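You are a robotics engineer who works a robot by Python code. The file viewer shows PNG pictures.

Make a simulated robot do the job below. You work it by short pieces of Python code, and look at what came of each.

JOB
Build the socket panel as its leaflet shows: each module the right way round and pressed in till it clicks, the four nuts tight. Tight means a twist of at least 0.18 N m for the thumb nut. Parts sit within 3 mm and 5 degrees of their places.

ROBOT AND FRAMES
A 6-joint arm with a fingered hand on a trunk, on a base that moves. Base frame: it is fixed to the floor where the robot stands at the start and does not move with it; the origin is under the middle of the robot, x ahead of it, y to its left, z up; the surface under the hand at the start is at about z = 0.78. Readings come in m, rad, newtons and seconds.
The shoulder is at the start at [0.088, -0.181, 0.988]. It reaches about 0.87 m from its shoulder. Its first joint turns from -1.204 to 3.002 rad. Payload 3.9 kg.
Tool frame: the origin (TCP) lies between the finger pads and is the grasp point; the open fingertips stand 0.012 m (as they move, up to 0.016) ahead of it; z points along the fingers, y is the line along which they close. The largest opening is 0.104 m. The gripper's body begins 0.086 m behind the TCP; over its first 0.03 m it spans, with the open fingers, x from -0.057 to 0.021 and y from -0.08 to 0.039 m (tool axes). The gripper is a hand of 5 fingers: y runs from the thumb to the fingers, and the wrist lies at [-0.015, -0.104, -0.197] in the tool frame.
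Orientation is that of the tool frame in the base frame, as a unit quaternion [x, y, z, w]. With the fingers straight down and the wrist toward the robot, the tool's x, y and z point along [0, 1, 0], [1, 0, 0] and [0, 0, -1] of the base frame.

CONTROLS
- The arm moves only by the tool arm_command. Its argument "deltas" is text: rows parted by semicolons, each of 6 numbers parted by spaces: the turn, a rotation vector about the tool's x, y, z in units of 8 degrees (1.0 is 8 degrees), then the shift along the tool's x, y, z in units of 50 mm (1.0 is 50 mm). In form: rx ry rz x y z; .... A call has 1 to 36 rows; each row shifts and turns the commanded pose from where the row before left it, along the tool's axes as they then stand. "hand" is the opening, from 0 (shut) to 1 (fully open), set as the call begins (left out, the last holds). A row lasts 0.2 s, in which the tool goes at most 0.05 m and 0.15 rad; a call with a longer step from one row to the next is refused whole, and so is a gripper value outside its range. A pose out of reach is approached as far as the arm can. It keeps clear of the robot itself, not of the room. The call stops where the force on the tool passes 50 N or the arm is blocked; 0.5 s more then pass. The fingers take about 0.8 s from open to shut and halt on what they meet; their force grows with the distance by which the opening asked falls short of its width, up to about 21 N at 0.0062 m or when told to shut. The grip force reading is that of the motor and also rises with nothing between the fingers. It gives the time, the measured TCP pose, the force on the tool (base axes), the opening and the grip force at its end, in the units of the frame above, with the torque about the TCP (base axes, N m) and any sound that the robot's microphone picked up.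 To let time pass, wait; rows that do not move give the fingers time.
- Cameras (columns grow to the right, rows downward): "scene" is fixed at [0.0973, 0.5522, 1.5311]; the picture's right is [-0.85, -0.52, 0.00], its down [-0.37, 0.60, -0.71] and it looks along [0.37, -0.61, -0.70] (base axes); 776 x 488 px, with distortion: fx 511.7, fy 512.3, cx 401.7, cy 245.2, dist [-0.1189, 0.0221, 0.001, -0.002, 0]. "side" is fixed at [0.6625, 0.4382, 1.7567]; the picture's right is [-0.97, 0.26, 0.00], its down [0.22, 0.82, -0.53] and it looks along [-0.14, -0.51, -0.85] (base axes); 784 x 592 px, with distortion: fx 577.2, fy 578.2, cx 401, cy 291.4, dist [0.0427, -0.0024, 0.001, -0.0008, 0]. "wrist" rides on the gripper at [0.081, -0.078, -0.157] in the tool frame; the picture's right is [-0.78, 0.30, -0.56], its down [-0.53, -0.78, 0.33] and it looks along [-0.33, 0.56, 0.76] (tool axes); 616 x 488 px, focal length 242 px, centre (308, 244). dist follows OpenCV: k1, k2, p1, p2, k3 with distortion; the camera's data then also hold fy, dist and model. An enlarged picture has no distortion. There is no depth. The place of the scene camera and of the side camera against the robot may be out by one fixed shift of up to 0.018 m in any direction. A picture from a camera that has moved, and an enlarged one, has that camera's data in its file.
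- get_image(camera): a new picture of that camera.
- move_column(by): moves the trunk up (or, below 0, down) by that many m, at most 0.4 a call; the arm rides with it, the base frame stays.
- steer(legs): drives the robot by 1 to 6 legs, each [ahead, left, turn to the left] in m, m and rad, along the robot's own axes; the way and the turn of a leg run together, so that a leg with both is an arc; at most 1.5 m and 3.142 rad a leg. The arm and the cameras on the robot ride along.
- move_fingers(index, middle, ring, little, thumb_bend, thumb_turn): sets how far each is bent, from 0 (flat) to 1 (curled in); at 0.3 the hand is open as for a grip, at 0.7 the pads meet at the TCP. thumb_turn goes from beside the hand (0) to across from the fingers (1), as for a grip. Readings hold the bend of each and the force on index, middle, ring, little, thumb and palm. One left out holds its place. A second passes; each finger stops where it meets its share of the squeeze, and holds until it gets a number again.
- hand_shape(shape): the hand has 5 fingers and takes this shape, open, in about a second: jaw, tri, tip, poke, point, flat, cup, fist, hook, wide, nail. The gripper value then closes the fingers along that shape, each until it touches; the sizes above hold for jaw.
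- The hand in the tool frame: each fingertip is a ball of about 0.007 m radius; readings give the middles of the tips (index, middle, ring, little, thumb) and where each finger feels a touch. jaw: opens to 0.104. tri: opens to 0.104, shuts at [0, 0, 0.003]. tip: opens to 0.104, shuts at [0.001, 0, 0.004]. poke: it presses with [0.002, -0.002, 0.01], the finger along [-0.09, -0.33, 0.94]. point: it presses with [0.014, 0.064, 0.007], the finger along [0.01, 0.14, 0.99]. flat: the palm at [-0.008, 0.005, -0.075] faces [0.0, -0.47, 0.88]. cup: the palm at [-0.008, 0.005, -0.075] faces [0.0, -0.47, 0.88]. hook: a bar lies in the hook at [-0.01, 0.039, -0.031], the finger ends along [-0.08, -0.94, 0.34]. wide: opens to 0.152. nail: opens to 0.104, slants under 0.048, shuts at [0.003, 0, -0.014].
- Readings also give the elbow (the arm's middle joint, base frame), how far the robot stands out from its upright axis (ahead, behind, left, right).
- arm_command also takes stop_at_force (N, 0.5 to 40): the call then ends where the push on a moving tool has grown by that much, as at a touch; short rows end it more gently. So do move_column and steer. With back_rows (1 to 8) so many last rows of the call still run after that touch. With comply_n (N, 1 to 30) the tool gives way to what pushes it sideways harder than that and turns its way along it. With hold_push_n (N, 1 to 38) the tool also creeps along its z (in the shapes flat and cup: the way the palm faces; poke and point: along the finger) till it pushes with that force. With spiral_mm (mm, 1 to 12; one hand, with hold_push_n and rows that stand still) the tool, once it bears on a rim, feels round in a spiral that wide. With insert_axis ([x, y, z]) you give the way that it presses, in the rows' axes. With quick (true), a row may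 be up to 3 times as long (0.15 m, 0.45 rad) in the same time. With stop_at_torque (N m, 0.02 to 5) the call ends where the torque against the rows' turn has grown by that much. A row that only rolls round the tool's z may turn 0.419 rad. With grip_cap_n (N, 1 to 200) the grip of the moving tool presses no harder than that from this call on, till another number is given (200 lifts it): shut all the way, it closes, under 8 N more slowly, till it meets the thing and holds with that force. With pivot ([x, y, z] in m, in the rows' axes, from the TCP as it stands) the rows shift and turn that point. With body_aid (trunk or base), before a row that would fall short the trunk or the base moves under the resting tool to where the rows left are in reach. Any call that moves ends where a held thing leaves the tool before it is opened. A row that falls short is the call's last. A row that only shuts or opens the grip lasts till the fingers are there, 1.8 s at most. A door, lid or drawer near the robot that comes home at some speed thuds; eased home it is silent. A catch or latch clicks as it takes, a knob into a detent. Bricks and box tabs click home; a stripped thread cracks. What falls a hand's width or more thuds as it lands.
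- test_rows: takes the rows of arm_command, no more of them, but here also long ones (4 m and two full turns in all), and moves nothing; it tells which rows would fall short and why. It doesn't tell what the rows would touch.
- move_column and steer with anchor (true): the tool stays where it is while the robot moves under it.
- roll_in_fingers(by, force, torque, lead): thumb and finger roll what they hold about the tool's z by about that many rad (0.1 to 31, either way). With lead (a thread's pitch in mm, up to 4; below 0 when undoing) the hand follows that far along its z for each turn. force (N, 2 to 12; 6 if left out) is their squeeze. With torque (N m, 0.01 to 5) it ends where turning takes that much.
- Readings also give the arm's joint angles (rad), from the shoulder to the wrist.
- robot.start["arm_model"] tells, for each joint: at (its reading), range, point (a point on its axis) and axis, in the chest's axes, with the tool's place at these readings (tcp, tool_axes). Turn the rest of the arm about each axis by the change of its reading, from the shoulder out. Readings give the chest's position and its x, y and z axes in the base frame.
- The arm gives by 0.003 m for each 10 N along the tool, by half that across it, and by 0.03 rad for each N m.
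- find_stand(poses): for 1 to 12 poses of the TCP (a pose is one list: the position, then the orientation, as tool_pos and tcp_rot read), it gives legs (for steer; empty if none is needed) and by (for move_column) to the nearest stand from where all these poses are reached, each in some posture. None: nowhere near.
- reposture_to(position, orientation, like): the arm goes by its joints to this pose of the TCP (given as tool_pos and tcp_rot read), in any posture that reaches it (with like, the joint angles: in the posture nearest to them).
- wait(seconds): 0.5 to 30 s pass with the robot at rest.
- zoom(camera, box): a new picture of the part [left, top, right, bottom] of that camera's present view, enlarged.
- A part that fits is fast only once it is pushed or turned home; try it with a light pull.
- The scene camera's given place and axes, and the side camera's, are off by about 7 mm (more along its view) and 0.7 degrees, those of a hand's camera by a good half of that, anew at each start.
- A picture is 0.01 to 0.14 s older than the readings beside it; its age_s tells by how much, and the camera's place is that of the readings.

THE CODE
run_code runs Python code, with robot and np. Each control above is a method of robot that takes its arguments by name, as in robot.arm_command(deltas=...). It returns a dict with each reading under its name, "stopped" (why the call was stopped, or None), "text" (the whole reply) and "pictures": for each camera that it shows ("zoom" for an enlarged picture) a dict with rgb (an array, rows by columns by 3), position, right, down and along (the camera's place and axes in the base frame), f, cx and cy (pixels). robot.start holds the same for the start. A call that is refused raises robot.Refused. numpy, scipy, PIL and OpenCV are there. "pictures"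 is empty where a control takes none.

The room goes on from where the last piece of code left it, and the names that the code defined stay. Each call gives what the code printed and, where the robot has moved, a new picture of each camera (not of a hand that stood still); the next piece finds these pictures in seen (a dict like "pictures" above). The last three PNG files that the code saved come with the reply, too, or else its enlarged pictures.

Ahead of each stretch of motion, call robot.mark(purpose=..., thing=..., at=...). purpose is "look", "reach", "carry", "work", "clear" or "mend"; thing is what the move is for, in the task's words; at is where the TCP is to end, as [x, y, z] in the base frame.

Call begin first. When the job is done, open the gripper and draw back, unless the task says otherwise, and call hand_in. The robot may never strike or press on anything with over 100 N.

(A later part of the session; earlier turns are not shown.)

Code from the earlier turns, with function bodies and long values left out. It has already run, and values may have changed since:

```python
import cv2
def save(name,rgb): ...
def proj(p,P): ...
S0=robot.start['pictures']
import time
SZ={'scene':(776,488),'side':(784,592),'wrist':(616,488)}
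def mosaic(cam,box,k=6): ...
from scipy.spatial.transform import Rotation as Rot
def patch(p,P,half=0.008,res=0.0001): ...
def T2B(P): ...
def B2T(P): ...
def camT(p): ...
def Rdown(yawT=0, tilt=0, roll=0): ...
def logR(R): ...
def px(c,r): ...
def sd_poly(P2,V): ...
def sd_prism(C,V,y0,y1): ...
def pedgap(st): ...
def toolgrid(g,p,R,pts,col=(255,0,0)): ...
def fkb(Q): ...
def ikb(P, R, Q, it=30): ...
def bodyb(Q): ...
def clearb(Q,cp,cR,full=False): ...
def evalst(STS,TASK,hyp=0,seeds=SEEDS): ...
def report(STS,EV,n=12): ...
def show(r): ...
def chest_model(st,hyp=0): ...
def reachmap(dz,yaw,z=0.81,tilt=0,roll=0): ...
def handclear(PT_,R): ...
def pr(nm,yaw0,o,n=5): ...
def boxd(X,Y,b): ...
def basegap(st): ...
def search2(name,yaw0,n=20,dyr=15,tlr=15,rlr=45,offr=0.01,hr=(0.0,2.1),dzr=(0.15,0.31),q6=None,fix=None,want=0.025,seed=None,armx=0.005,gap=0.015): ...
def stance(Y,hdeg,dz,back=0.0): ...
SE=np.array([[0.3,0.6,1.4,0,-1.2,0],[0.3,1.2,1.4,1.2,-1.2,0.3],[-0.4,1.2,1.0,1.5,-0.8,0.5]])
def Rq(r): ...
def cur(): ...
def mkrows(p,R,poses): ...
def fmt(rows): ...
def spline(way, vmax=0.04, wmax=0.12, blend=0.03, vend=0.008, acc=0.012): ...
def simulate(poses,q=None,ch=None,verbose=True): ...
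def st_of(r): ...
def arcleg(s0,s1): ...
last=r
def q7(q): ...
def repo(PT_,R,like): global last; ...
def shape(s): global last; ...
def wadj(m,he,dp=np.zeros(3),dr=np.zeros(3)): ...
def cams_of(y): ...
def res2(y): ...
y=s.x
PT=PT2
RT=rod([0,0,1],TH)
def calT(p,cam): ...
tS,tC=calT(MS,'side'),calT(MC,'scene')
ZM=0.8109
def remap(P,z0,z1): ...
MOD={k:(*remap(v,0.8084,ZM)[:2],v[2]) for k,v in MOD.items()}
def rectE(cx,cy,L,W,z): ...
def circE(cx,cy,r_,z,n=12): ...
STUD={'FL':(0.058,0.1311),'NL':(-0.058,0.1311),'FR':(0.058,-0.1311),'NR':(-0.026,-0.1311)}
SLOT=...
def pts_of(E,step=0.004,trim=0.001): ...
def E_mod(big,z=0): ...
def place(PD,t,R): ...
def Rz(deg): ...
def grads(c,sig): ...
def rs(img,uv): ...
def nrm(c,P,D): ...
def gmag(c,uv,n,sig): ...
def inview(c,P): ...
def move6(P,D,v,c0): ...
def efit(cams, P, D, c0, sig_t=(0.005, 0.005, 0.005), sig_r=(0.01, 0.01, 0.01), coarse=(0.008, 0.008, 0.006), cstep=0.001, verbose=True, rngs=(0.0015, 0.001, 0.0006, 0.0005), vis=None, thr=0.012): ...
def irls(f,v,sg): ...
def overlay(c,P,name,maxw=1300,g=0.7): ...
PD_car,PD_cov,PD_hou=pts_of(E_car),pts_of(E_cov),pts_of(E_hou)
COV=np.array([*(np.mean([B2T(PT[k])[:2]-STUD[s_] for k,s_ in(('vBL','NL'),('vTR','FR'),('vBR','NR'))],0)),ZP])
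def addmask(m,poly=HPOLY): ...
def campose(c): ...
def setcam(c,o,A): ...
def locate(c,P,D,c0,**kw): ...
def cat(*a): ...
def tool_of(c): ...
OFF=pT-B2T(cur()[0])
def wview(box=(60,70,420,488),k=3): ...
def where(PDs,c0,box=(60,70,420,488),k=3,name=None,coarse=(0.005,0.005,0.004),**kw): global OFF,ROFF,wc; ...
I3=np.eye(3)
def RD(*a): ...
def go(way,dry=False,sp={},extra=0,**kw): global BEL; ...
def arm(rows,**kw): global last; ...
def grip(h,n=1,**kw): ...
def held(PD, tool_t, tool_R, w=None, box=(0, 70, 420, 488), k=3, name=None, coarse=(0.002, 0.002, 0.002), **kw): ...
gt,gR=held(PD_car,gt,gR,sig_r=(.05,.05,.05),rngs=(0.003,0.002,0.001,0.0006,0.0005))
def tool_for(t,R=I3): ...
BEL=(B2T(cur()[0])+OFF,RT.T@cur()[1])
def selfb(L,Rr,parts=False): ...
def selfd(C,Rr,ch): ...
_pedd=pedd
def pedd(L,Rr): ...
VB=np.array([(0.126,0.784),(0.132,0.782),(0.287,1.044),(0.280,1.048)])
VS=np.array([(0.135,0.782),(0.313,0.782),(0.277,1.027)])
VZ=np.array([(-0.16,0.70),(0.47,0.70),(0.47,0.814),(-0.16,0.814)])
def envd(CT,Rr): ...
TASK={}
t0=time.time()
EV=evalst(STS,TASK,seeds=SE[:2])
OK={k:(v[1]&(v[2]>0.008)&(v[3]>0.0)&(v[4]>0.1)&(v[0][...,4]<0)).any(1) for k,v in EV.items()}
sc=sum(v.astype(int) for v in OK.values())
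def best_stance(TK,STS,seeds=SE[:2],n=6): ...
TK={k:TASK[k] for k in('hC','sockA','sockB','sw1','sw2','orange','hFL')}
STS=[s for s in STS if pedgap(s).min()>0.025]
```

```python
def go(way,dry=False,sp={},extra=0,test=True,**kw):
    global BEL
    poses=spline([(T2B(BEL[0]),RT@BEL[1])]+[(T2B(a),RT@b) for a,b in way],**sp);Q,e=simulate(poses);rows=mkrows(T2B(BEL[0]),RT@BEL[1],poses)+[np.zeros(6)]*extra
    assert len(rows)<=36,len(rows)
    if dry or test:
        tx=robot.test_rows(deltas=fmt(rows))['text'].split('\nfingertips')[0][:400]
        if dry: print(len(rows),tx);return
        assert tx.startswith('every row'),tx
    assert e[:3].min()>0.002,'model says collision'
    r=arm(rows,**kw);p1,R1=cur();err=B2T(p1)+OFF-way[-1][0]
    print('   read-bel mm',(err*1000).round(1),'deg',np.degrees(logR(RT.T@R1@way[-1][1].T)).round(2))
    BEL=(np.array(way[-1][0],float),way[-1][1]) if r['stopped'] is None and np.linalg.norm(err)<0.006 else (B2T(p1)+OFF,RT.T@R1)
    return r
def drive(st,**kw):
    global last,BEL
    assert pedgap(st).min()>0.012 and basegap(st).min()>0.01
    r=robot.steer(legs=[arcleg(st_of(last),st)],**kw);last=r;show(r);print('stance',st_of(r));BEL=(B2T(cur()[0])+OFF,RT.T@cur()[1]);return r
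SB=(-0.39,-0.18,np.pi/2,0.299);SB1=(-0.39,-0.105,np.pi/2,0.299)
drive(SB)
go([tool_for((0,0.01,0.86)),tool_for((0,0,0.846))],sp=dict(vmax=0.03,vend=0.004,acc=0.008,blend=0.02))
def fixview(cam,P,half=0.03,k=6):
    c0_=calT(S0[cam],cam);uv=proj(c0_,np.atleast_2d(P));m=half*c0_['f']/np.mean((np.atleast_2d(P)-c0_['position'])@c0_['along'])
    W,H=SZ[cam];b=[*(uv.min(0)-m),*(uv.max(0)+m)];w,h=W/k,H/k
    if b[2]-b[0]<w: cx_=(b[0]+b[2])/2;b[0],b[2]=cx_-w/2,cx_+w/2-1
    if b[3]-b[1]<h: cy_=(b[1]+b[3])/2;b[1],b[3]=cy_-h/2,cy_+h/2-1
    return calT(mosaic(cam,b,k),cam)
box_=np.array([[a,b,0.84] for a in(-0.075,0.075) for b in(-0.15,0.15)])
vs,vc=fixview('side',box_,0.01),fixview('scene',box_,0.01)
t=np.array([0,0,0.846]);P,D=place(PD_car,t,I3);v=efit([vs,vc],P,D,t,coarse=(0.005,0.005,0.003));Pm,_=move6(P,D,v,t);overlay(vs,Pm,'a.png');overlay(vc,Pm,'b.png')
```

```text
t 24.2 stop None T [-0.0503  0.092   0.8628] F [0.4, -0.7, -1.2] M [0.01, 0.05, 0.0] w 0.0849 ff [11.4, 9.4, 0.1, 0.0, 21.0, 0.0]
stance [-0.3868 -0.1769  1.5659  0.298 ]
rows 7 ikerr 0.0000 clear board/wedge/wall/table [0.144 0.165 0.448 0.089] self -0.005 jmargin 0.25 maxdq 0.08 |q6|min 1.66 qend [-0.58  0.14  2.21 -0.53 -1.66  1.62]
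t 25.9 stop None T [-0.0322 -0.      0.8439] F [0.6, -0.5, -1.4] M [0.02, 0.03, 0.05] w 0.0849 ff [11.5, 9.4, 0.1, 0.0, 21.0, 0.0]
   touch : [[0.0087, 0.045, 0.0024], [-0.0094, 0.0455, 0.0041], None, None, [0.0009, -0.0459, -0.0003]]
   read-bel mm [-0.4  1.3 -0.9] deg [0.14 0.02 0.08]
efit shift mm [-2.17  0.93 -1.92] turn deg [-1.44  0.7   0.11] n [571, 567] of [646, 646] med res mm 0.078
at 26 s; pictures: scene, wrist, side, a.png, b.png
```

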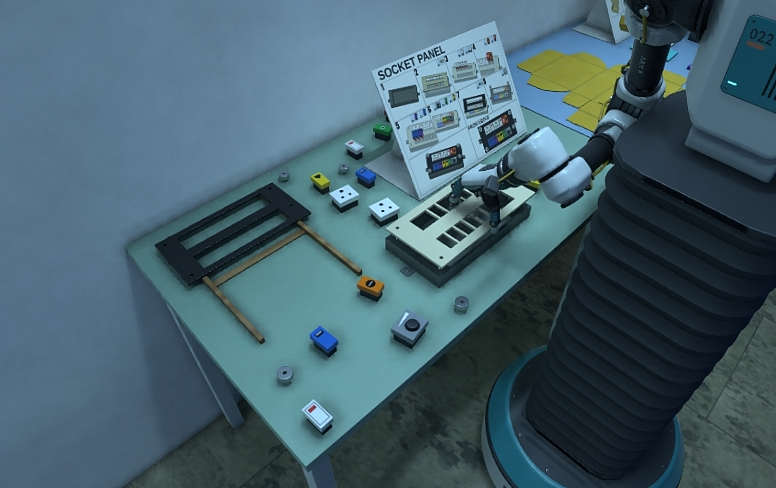

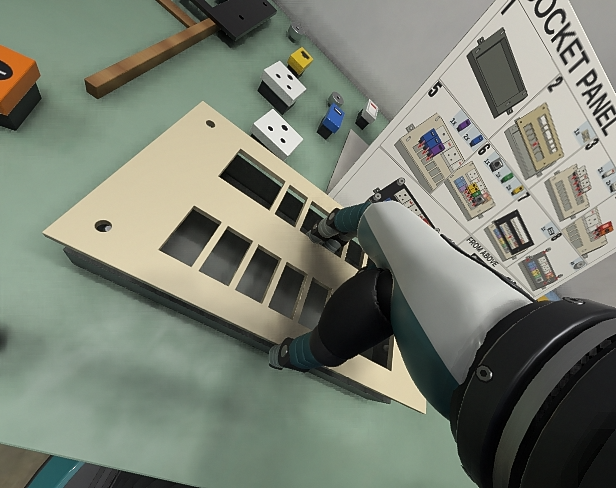

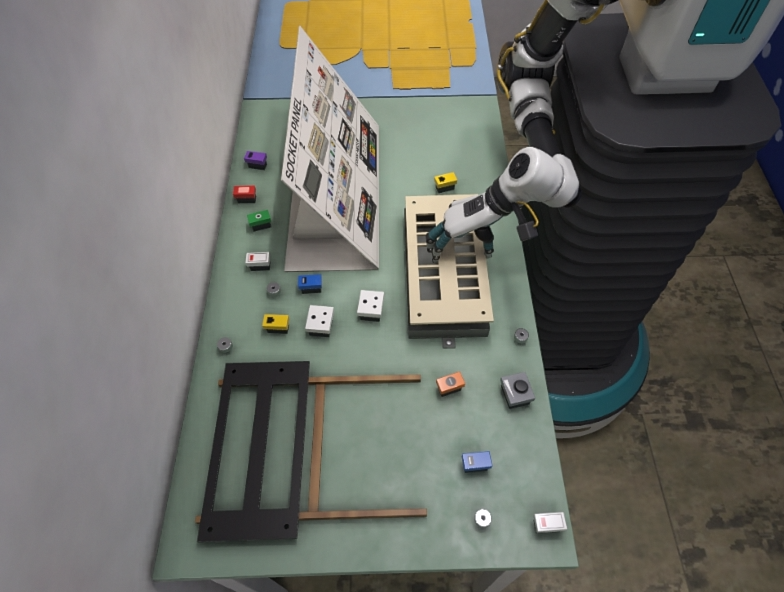

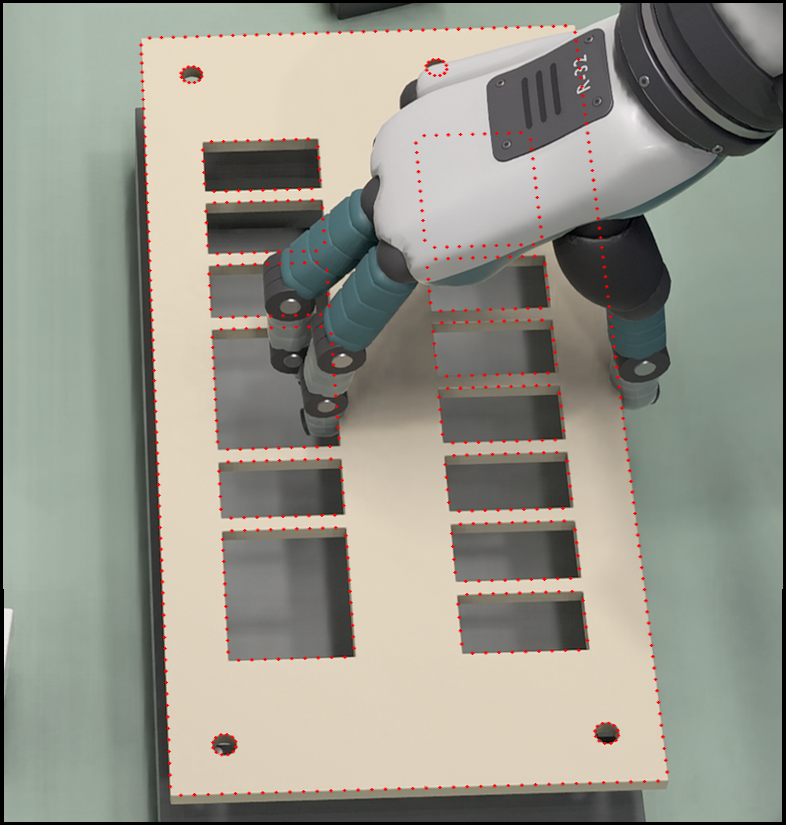

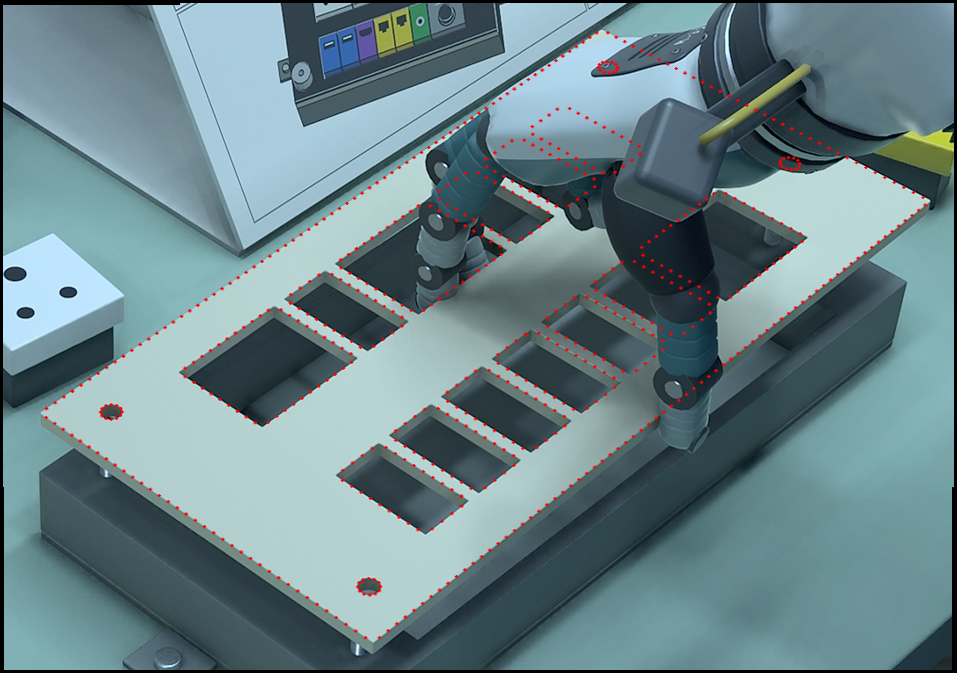

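```python
cm=cams_of(y);VW=[tS,tC]+[camT(cm[i]) for i in range(3)]
rows=[]
for k,s_ in STUD.items():
    row=[]
    for c in VW:
        im=patch(c,np.r_[s_,0.8337],0.007,0.00006)[:230,:230].copy();im=np.clip(im*(120/max(im.mean(),1)),0,255).astype(np.uint8)
        cv2.drawMarker(im,(117,117),(255,0,0),0,7);cv2.circle(im,(117,117),50,(255,0,0),1);cv2.circle(im,(117,117),33,(255,255,0),1);row.append(im)
    rows.append(np.hstack(row))
save('s.png',np.vstack(rows))
```

```text
at 26 s; pictures: s.png
```

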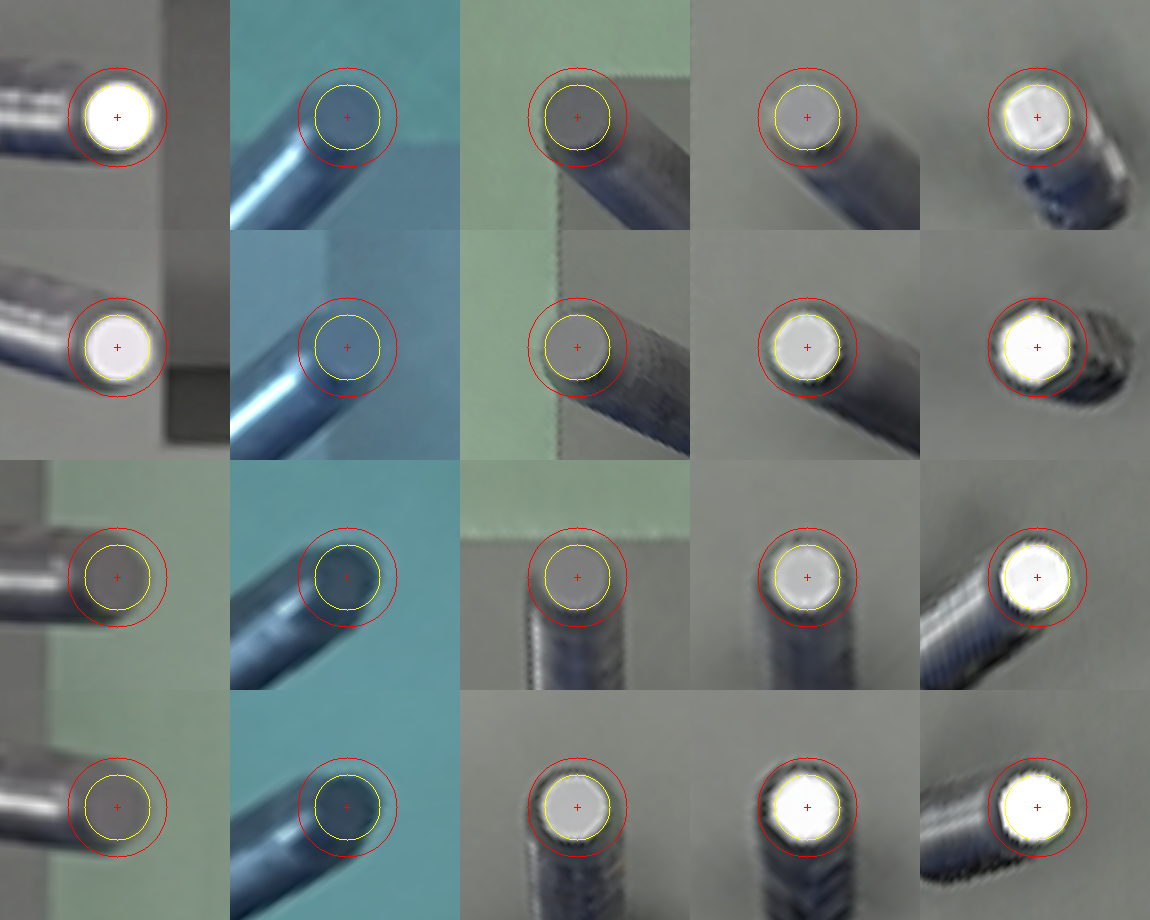

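```python
def corr(t_now,R_now,t_des,R_des=I3):
    dR=R_des@R_now.T;return np.array(t_des,float)+dR@(BEL[0]-t_now),dR@BEL[1]
tn,Rn=t+v[:3],Rot.from_rotvec(v[3:]).as_matrix()
a1=corr(tn,Rn,(0,0,0.8430));a2=corr(tn,Rn,(0,0,0.8150))
go([a1,a2],sp=dict(vmax=0.004,wmax=0.03,vend=0.002,acc=0.004,blend=0.0),stop_at_force=5)
vs,vc=fixview('side',box_-[0,0,0.02],0.01),fixview('scene',box_-[0,0,0.02],0.01)
t=np.array([0,0,0.8157]);P,D=place(PD_car,t,I3);v=efit([vs,vc],P,D,t,coarse=(0.003,0.003,0.006));Pm,_=move6(P,D,v,t);overlay(vs,Pm,'a.png');overlay(vc,Pm,'b.png')
```

```text
rows 9 ikerr 0.0000 clear board/wedge/wall/table [0.128 0.149 0.447 0.059] self 0.019 jmargin 0.32 maxdq 0.01 |q6|min 1.53 qend [-0.59  0.11  2.1  -0.56 -1.53  1.68]
t 28.0 stop None T [-0.0302 -0.0019  0.8172] F [-1.9, -0.1, 0.4] M [-0.03, 0.04, -0.04] w 0.0841 ff [10.9, 9.5, 0.0, 0.0, 22.1, 0.1]
   touch : [[0.0085, 0.0451, 0.0021], [-0.0091, 0.046, 0.0041], None, None, [-0.0007, -0.046, 0.0002]]
   read-bel mm [-0.5  0.3  1.9] deg [-0.01  0.14  0.1 ]
efit shift mm [-0.04 -0.34 -0.18] turn deg [ 0.01 -0.07  0.28] n [585, 587] of [646, 646] med res mm 0.092
at 28 s; pictures: scene, wrist, side, a.png, b.png
```

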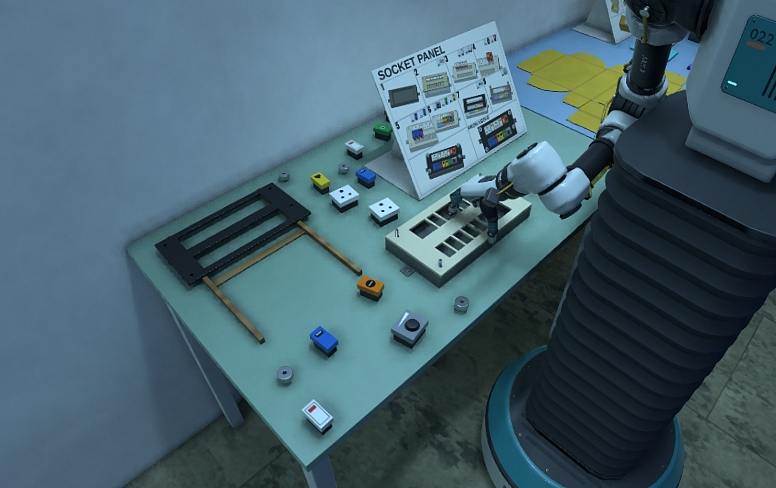

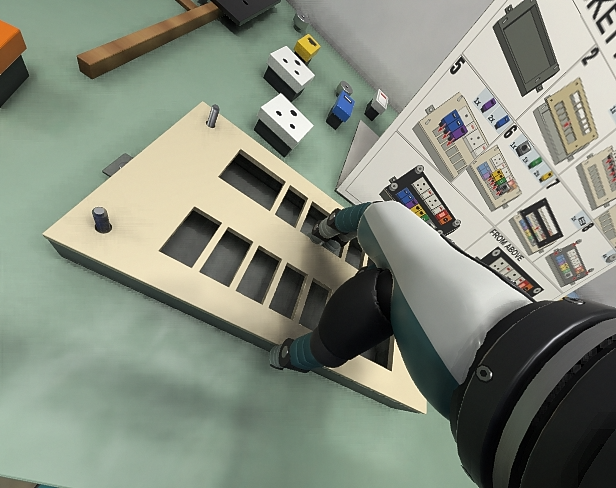

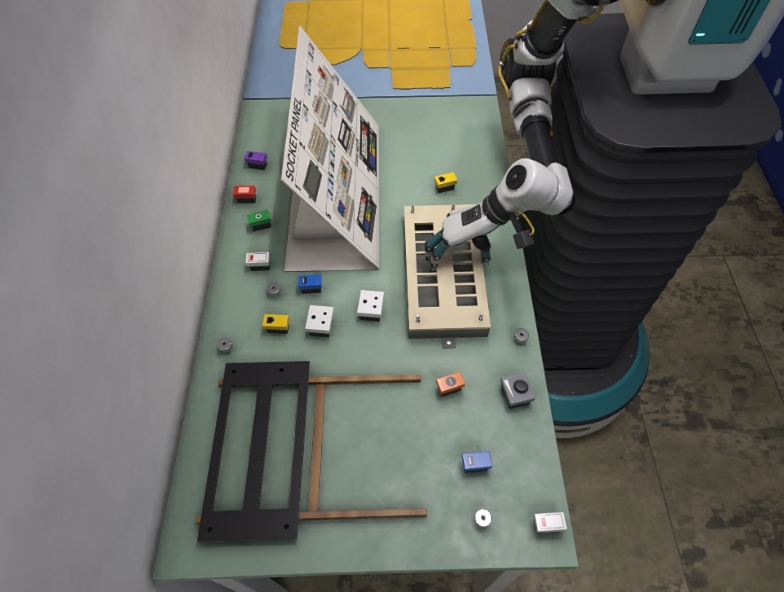

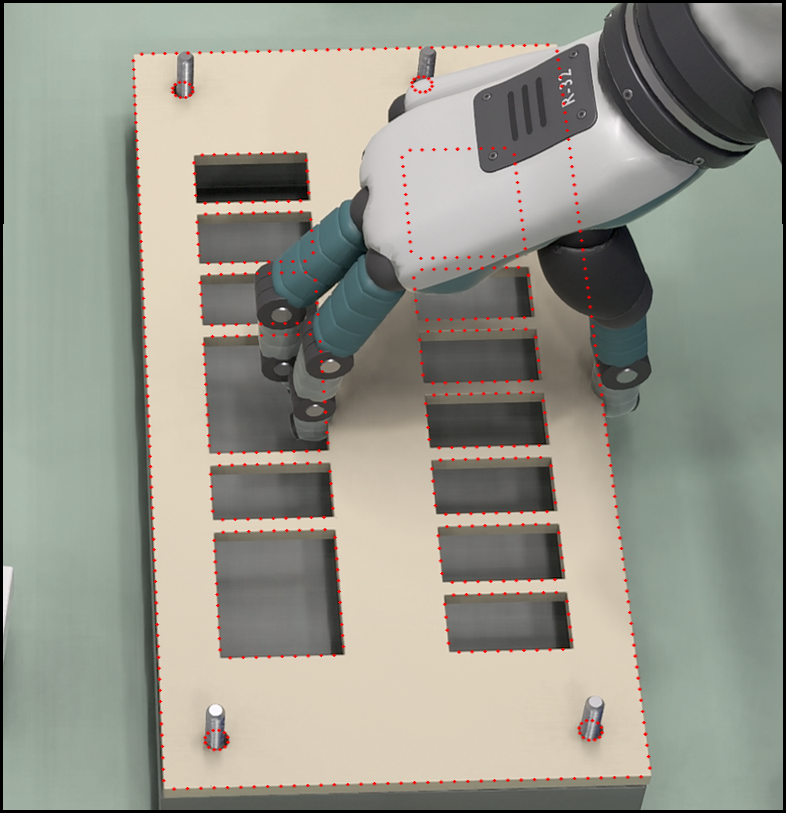

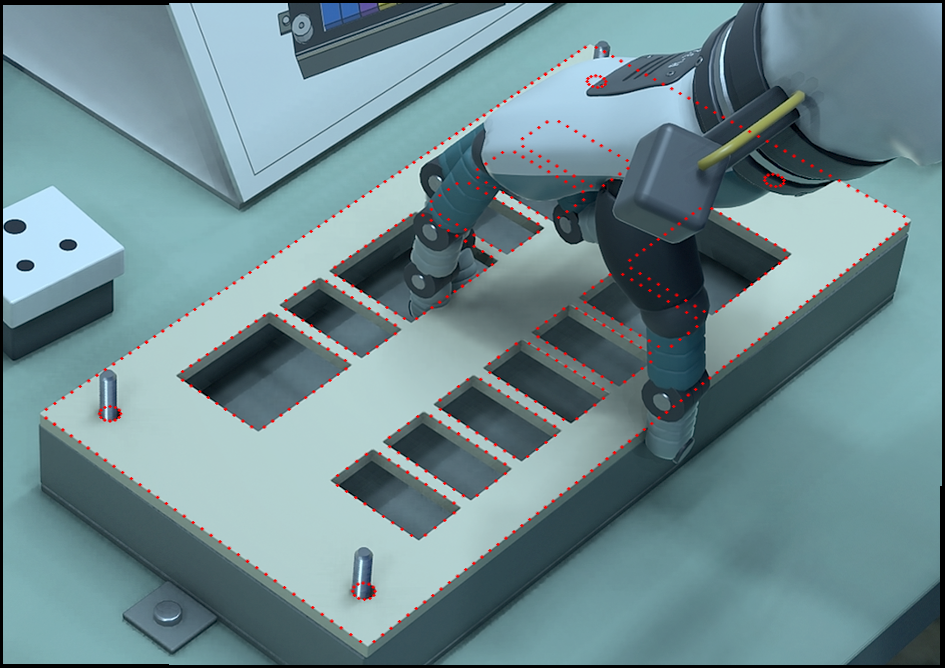

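```python
CARt,CARR=t+v[:3],Rz(np.degrees(v[5]));CARt[2]=0.8156
def here(PDs,c0,**kw):
    global BEL
    BEL=where(PDs,c0,**kw);return BEL
here([place(PD_car,CARt,CARR)],CARt,box=(20,80,420,440))
def mark(pu,th,PT_): robot.mark(purpose=pu,thing=th,at=list(map(float,T2B(PT_))))
mark('clear','carrier plate',BEL[0]+[0,0,0.035])
go([(BEL[0]+[0,0,0.0005],BEL[1])],hand=0.97,extra=1)
go([(BEL[0]+[0,0,0.035],BEL[1])],sp=dict(vmax=0.02,vend=0.015,acc=0.008))
m=MOD['sockB'];mark('reach','socket module',(m[0],m[1],0.815))
go([((0.05,0.04,0.87),RD(-3)),((m[0],m[1],0.86),RD(m[2])),((m[0],m[1],0.84),RD(m[2]))],hand=0.62,sp=dict(vend=0.005))
print(last['fingertips'],last['width'])
```

```text
efit shift mm [ 0.6  -1.26 -0.26] turn deg [-0.12 -0.14 -0.11] n [363] of [364] med res mm 0.051
tool [-0.0295 -0.0004  0.8158] off mm [ 0.7  1.5 -1.4] rot vs down [ 2.11 -0.39 -0.12] roff [0.17 0.11 0.25]
rows 1 ikerr 0.0000 clear board/wedge/wall/table [0.129 0.149 0.448 0.059] self 0.019 jmargin 0.41 maxdq 0.00 |q6|min 1.53 qend [-0.59  0.12  2.11 -0.56 -1.53  1.68]
t 29.7 stop None T [-0.0288 -0.0019  0.8155] F [-0.7, 0.1, 0.2] M [0.01, -0.02, 0.02] w 0.0985 ff [0.0, 0.0, 0.1, 0.1, 0.2, 0.1]
   read-bel mm [ 1.4  0.  -2.2] deg [-0.16 -0.27 -0.25]
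rows 3 ikerr 0.0000 clear board/wedge/wall/table [0.134 0.154 0.448 0.069] self 0.020 jmargin 0.29 maxdq 0.04 |q6|min 1.55 qend [-0.59  0.13  2.22 -0.54 -1.63  1.63]
t 31.0 stop None T [-0.029  -0.0017  0.8508] F [0.1, 0.2, 0.6] M [-0.01, 0.0, 0.0] w 0.0985 ff [0.0, 0.0, 0.0, 0.1, 0.0, 0.1]
   read-bel mm [ 1.3  0.2 -1.9] deg [-0.16 -0.27 -0.16]
rows 9 ikerr 0.0000 clear board/wedge/wall/table [0.035 0.117 0.273 0.083] self 0.050 jmargin 0.23 maxdq 0.18 |q6|min 1.60 qend [-0.36  0.76  1.82  0.1  -1.6   1.92]
t 33.2 stop None T [0.1442 0.0842 0.84  ] F [0.1, 0.1, -0.2] M [0.01, -0.01, 0.01] w 0.0639 ff [0.0, 0.0, 0.0, 0.0, 0.0, 0.1]
   read-bel mm [ 0.1  0.5 -1.4] deg [-0.31 -0.18 -0.26]
[[0.0083, 0.0396, 0.0044], [-0.0089, 0.0396, 0.0042], [-0.024, -0.007, -0.0552], [-0.0357, -0.008, -0.0616], [0.0006, -0.04, 0.0028]] 0.0639
at 33 s; pictures: scene, wrist, side, 273_zoom.png, 274_zoom.png, 275_zoom.png
```

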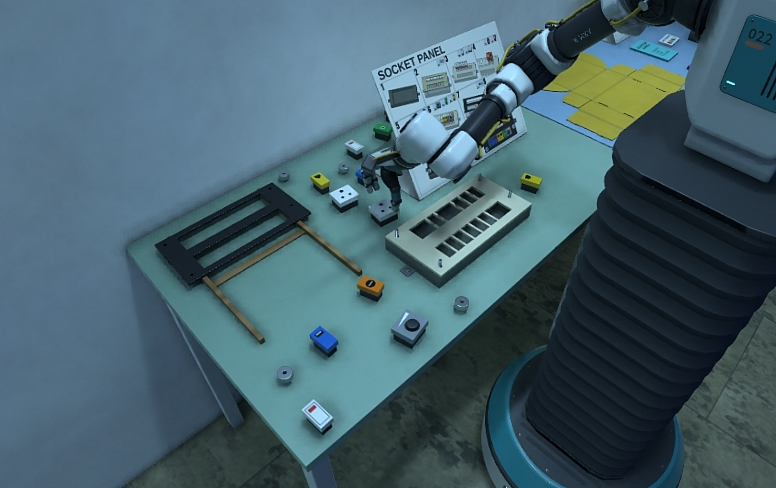

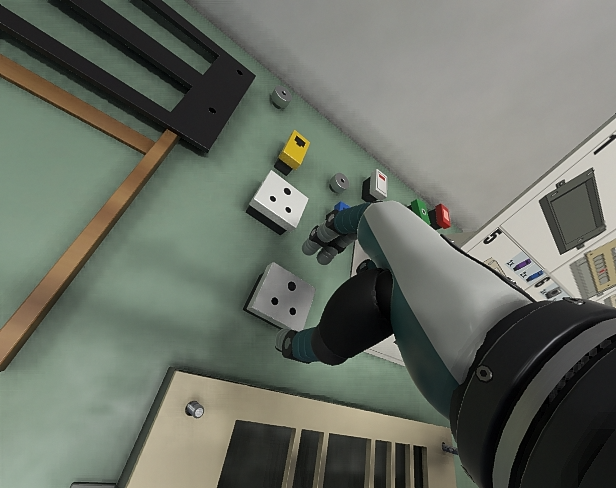

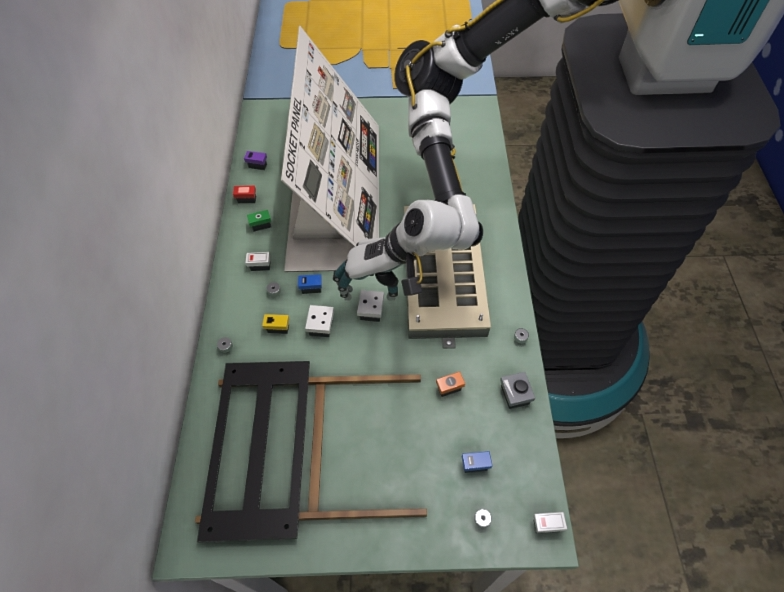

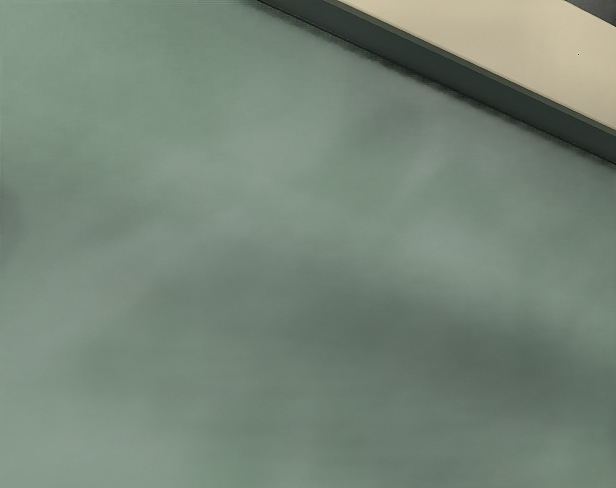

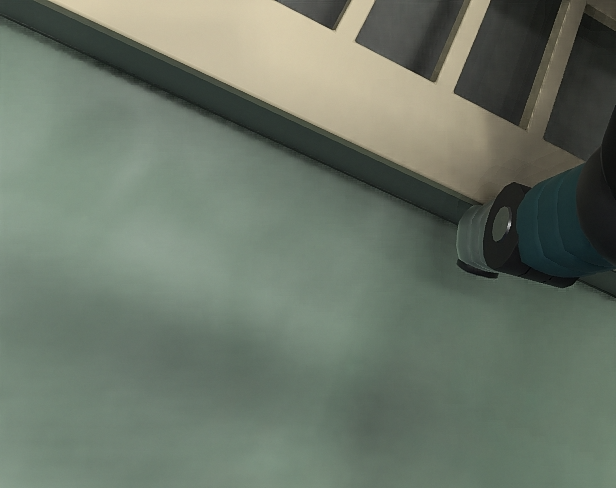

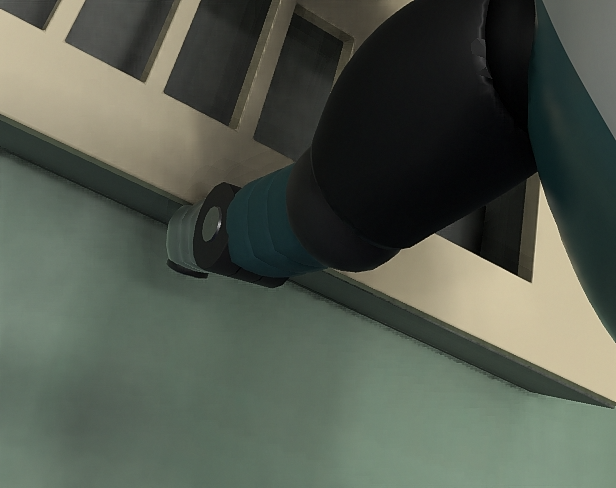

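```python
def blank():
    for n in('z1.png',): save(n,np.zeros((2,2,3),np.uint8))
BIG={k:v[2] for k,v in SLOT.items()}
MARK={'sock':circE(0.0114,0,0.0042,0)+circE(-0.0085,0.0095,0.0032,0)+circE(-0.0085,-0.0095,0.0032,0)}
for n_,k_ in(('A','sockA'),('B','sockB')): print([(Rz(-MOD[k_][2])@(B2T(PT[n_+str(i)])-[*MOD[k_][:2],0]))[:2] for i in range(3)])
def PDm(k): return pts_of(E_mod(BIG[k])+(MARK['sock'] if k.startswith('sock') else []),0.002)
STATE={k:(np.array([v[0],v[1],ZM]),Rz(v[2])) for k,v in MOD.items()}
def mods(ks): return [place(PDm(k),*STATE[k]) for k in ks]
vs,vc=fixview('side',box_-[0,0,0.02],0.01),fixview('scene',box_-[0,0,0.02],0.01)
P,D=place(PD_car,CARt,CARR);v=efit([vs,vc],P,D,CARt,coarse=None);CARt=CARt+v[:3]*[1,1,0];CARR=Rz(np.degrees(v[5]))@CARR;print(CARt,np.degrees(logR(CARR)))
here([place(PD_car,CARt,CARR),place(PD_cov,COV,I3)]+mods(['sockA','sockB','yel1']),STATE['sockB'][0],box=(60,20,460,488),name='ov.png')
```

```text
[array([ 0.0116, -0.0003]), array([-0.0083,  0.0092]), array([-0.0084, -0.0098])]
[array([ 0.0115, -0.0005]), array([-0.0084,  0.0091]), array([-0.0085, -0.0099])]
efit shift mm [-0.05 -0.08 -0.14] turn deg [-0.01 -0.09  0.02] n [497, 643] of [646, 646] med res mm 0.100
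[-0.0001 -0.0004  0.8156] [0.     0.     0.3061]
efit shift mm [ 0.39  0.72 -1.55] turn deg [ 0.11 -0.06 -0.05] n [722] of [723] med res mm 0.109
tool [0.1456 0.0845 0.8401] off mm [1.4 0.3 0.1] rot vs down [-0.27 -0.17 -7.51] roff [0.03 0.02 0.15]
at 33 s; pictures: ov.png
```

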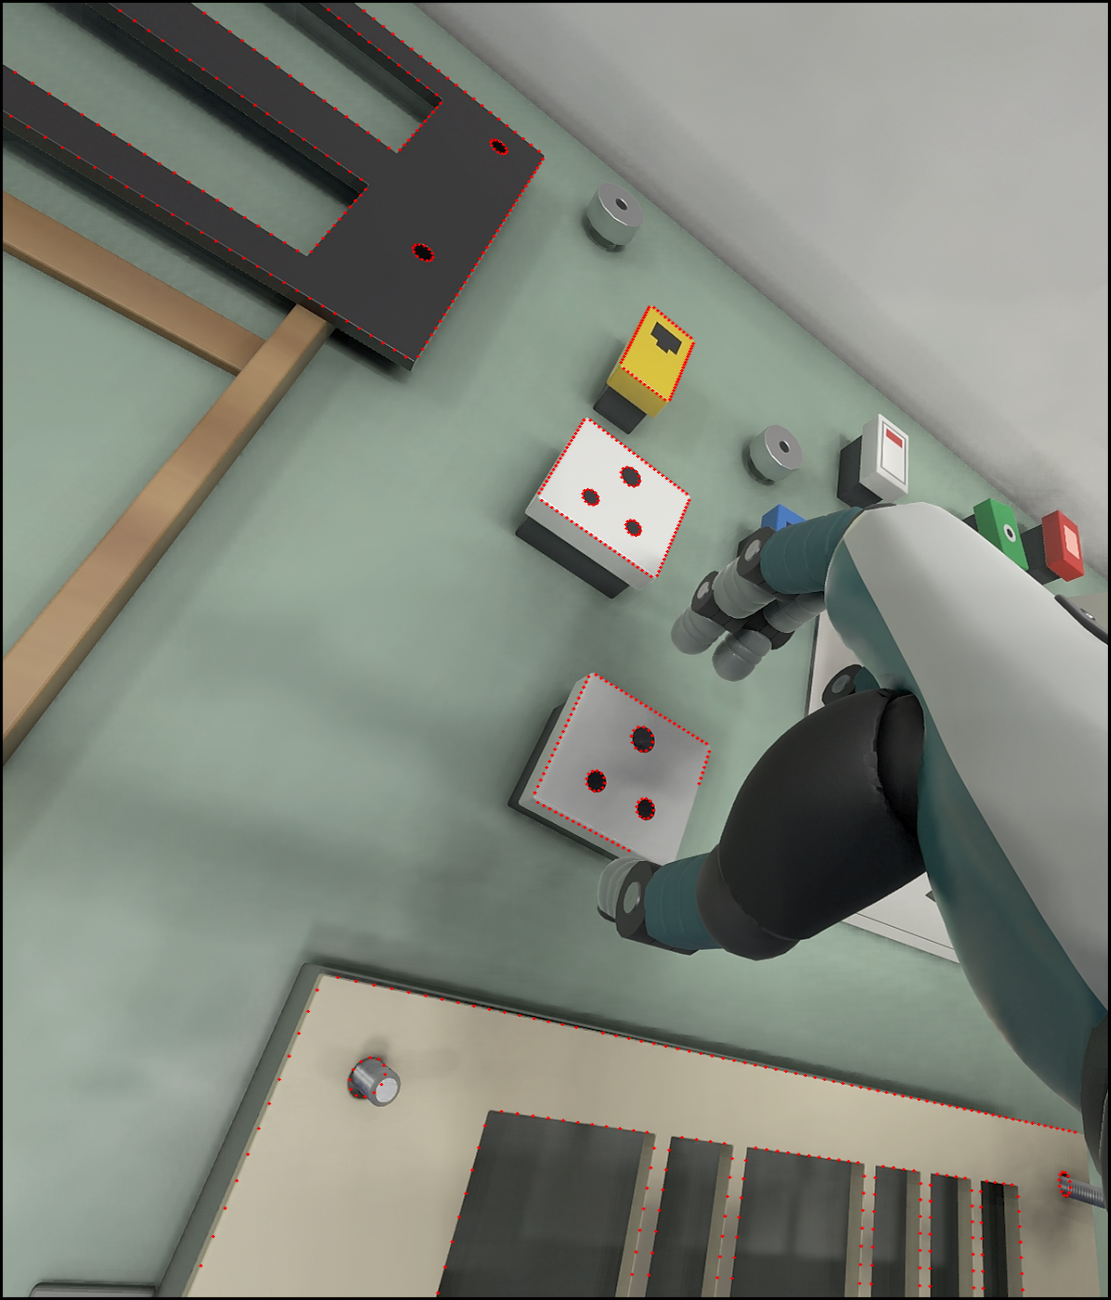

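```python
MARK['sock']=circE(0.0115,0,0.0042,0)+circE(-0.0085,0.0095,0.0032,0)+circE(-0.0085,-0.0095,0.0032,0)
DOWN=dict(vmax=0.02,vend=0.003,acc=0.006,blend=0.006)
FPOLY=np.array([(330,215),(365,195),(400,195),(470,245),(540,292),(700,290),(700,600),(452,600),(448,400),(400,345),(340,365),(290,362),(276,345),(284,328),(312,322),(335,285),(355,268),(350,250),(335,240)],float)
def in_hand(k,name='held.png',guess=None):
    global gt,gR
    w=addmask(mosaic('wrist',[235,215,375,345],4),FPOLY)
    t0_,R0_=guess if guess is not None else (BEL[1].T@(STATE[k][0]-BEL[0]),BEL[1].T@STATE[k][1])
    gt,gR=held(PDm(k),t0_,R0_,w=w,name=name,coarse=(0.002,0.002,0.001),cstep=0.0005,sig_t=(.003,.003,.001),sig_r=(.03,.03,.03),rngs=(0.001,0.0006,0.0004));print('in hand',gt,np.degrees(logR(RD()@gR)).round(2))
def slot(k,z): return CARt*[1,1,0]+CARR@[SLOT[k][0],SLOT[k][1],0]+[0,0,z]
k='sockB';m=MOD[k]
go([((m[0],m[1],0.828),RD(m[2])),((m[0],m[1],ZM+0.0003),RD(m[2]))],sp=DOWN)
grip(0.0)
in_hand(k)
mark('carry','socket module',slot(k,0.828))
go([(BEL[0]+[0,0,0.05],BEL[1]),tool_for(slot(k,0.866),CARR),tool_for(slot(k,0.849),CARR)],sp=dict(vmax=0.03,vend=0.004,acc=0.008,blend=0.025))
in_hand(k,guess=(gt,gR))
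here([place(PD_car,CARt,CARR)],CARt,box=(60,130,460,488),name='ov.png')
tn,Rn=BEL[0]+BEL[1]@gt,BEL[1]@gR;print('module',tn,(tn-slot(k,0))[:2]*1000,np.degrees(logR(Rn@CARR.T)))
vs,vc=fixview('side',tn,0.04),fixview('scene',tn,0.04)
P,D=place(PDm(k),tn,Rn);v=efit([vs,vc],P,D,tn,coarse=None);overlay(vs,move6(P,D,v,tn)[0],'a.png')
```

```text
rows 4 ikerr 0.0000 clear board/wedge/wall/table [0.033 0.117 0.273 0.054] self 0.163 jmargin 0.42 maxdq 0.03 |q6|min 1.54 qend [-0.32  0.68  1.73  0.03 -1.54  1.88]
t 34.5 stop None T [0.1446 0.0842 0.8112] F [-0.4, 0.0, 0.5] M [-0.01, 0.01, 0.04] w 0.0639 ff [0.1, 0.0, 0.0, 0.0, 0.1, 0.0]
   read-bel mm [ 1.2 -0.7  0.1] deg [ 0.15  0.17 -0.26]
t 36.5 stop None T [0.1446 0.0841 0.8111] F [-0.2, 0.6, -0.6] M [0.03, -0.02, -0.03] w 0.0375 ff [10.7, 10.3, 0.0, 0.1, 20.8, 0.1]
   mean force : [-0.12, 0.19, 0.09]
   touch : [[0.0076, 0.0223, 0.004], [-0.0092, 0.0214, 0.0044], None, None, [-0.0002, -0.0225, 0.0026]]
   tips [[0.0077, 0.0262, 0.0037], [-0.0092, 0.0264, 0.0038], [0.0002, -0.0275, 0.0031]] gripF 21.0
efit shift mm [-0.22 -0.54 -0.89] turn deg [ 0.86 -0.9   0.45] n [95] of [99] med res mm 0.076
in hand [-0.0002 -0.0005 -0.0006] [-0.9   0.86 -0.45]
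rows 10 ikerr 0.0000 clear board/wedge/wall/table [0.033 0.105 0.273 0.068] self 0.105 jmargin 0.26 maxdq 0.11 |q6|min 1.58 qend [-0.69  0.54  2.2  -0.23 -1.64  1.89]
t 39.0 stop None T [ 0.0359 -0.0012  0.8475] F [0.0, -0.6, -0.4] M [-0.02, 0.0, 0.0] w 0.0371 ff [10.7, 9.9, 0.0, 0.1, 20.8, 0.0]
   touch : [[0.007, 0.0207, 0.0037], [-0.0091, 0.021, 0.0044], None, None, [-0.0005, -0.0237, 0.0032]]
   read-bel mm [ 0.8 -0.9 -0.8] deg [-0.12 -0.19 -0.3 ]
efit shift mm [ 0.11 -0.3  -0.27] turn deg [ 0.05 -0.29  0.05] n [95] of [98] med res mm 0.038
in hand [-0.0001 -0.0008 -0.0009] [-1.19  0.92 -0.5 ]
efit shift mm [ 0.51  0.49 -0.74] turn deg [0.05 0.08 0.07] n [423] of [446] med res mm 0.070
tool [ 0.0365 -0.0004  0.8474] off mm [ 0.7  0.7 -0.1] rot vs down [ 0.87 -1.01  0.61] roff [0.09 0.04 0.16]
module [ 0.0357 -0.0006  0.8482] [-0.2217 -0.3271] [-0.3199 -0.0944 -0.203 ]
efit shift mm [ 0.68 -0.11 -1.08] turn deg [ 0.27 -0.51  0.23] n [124, 123] of [126, 126] med res mm 0.117
at 39 s; pictures: scene, wrist, side, held.png, ov.png, a.png
```

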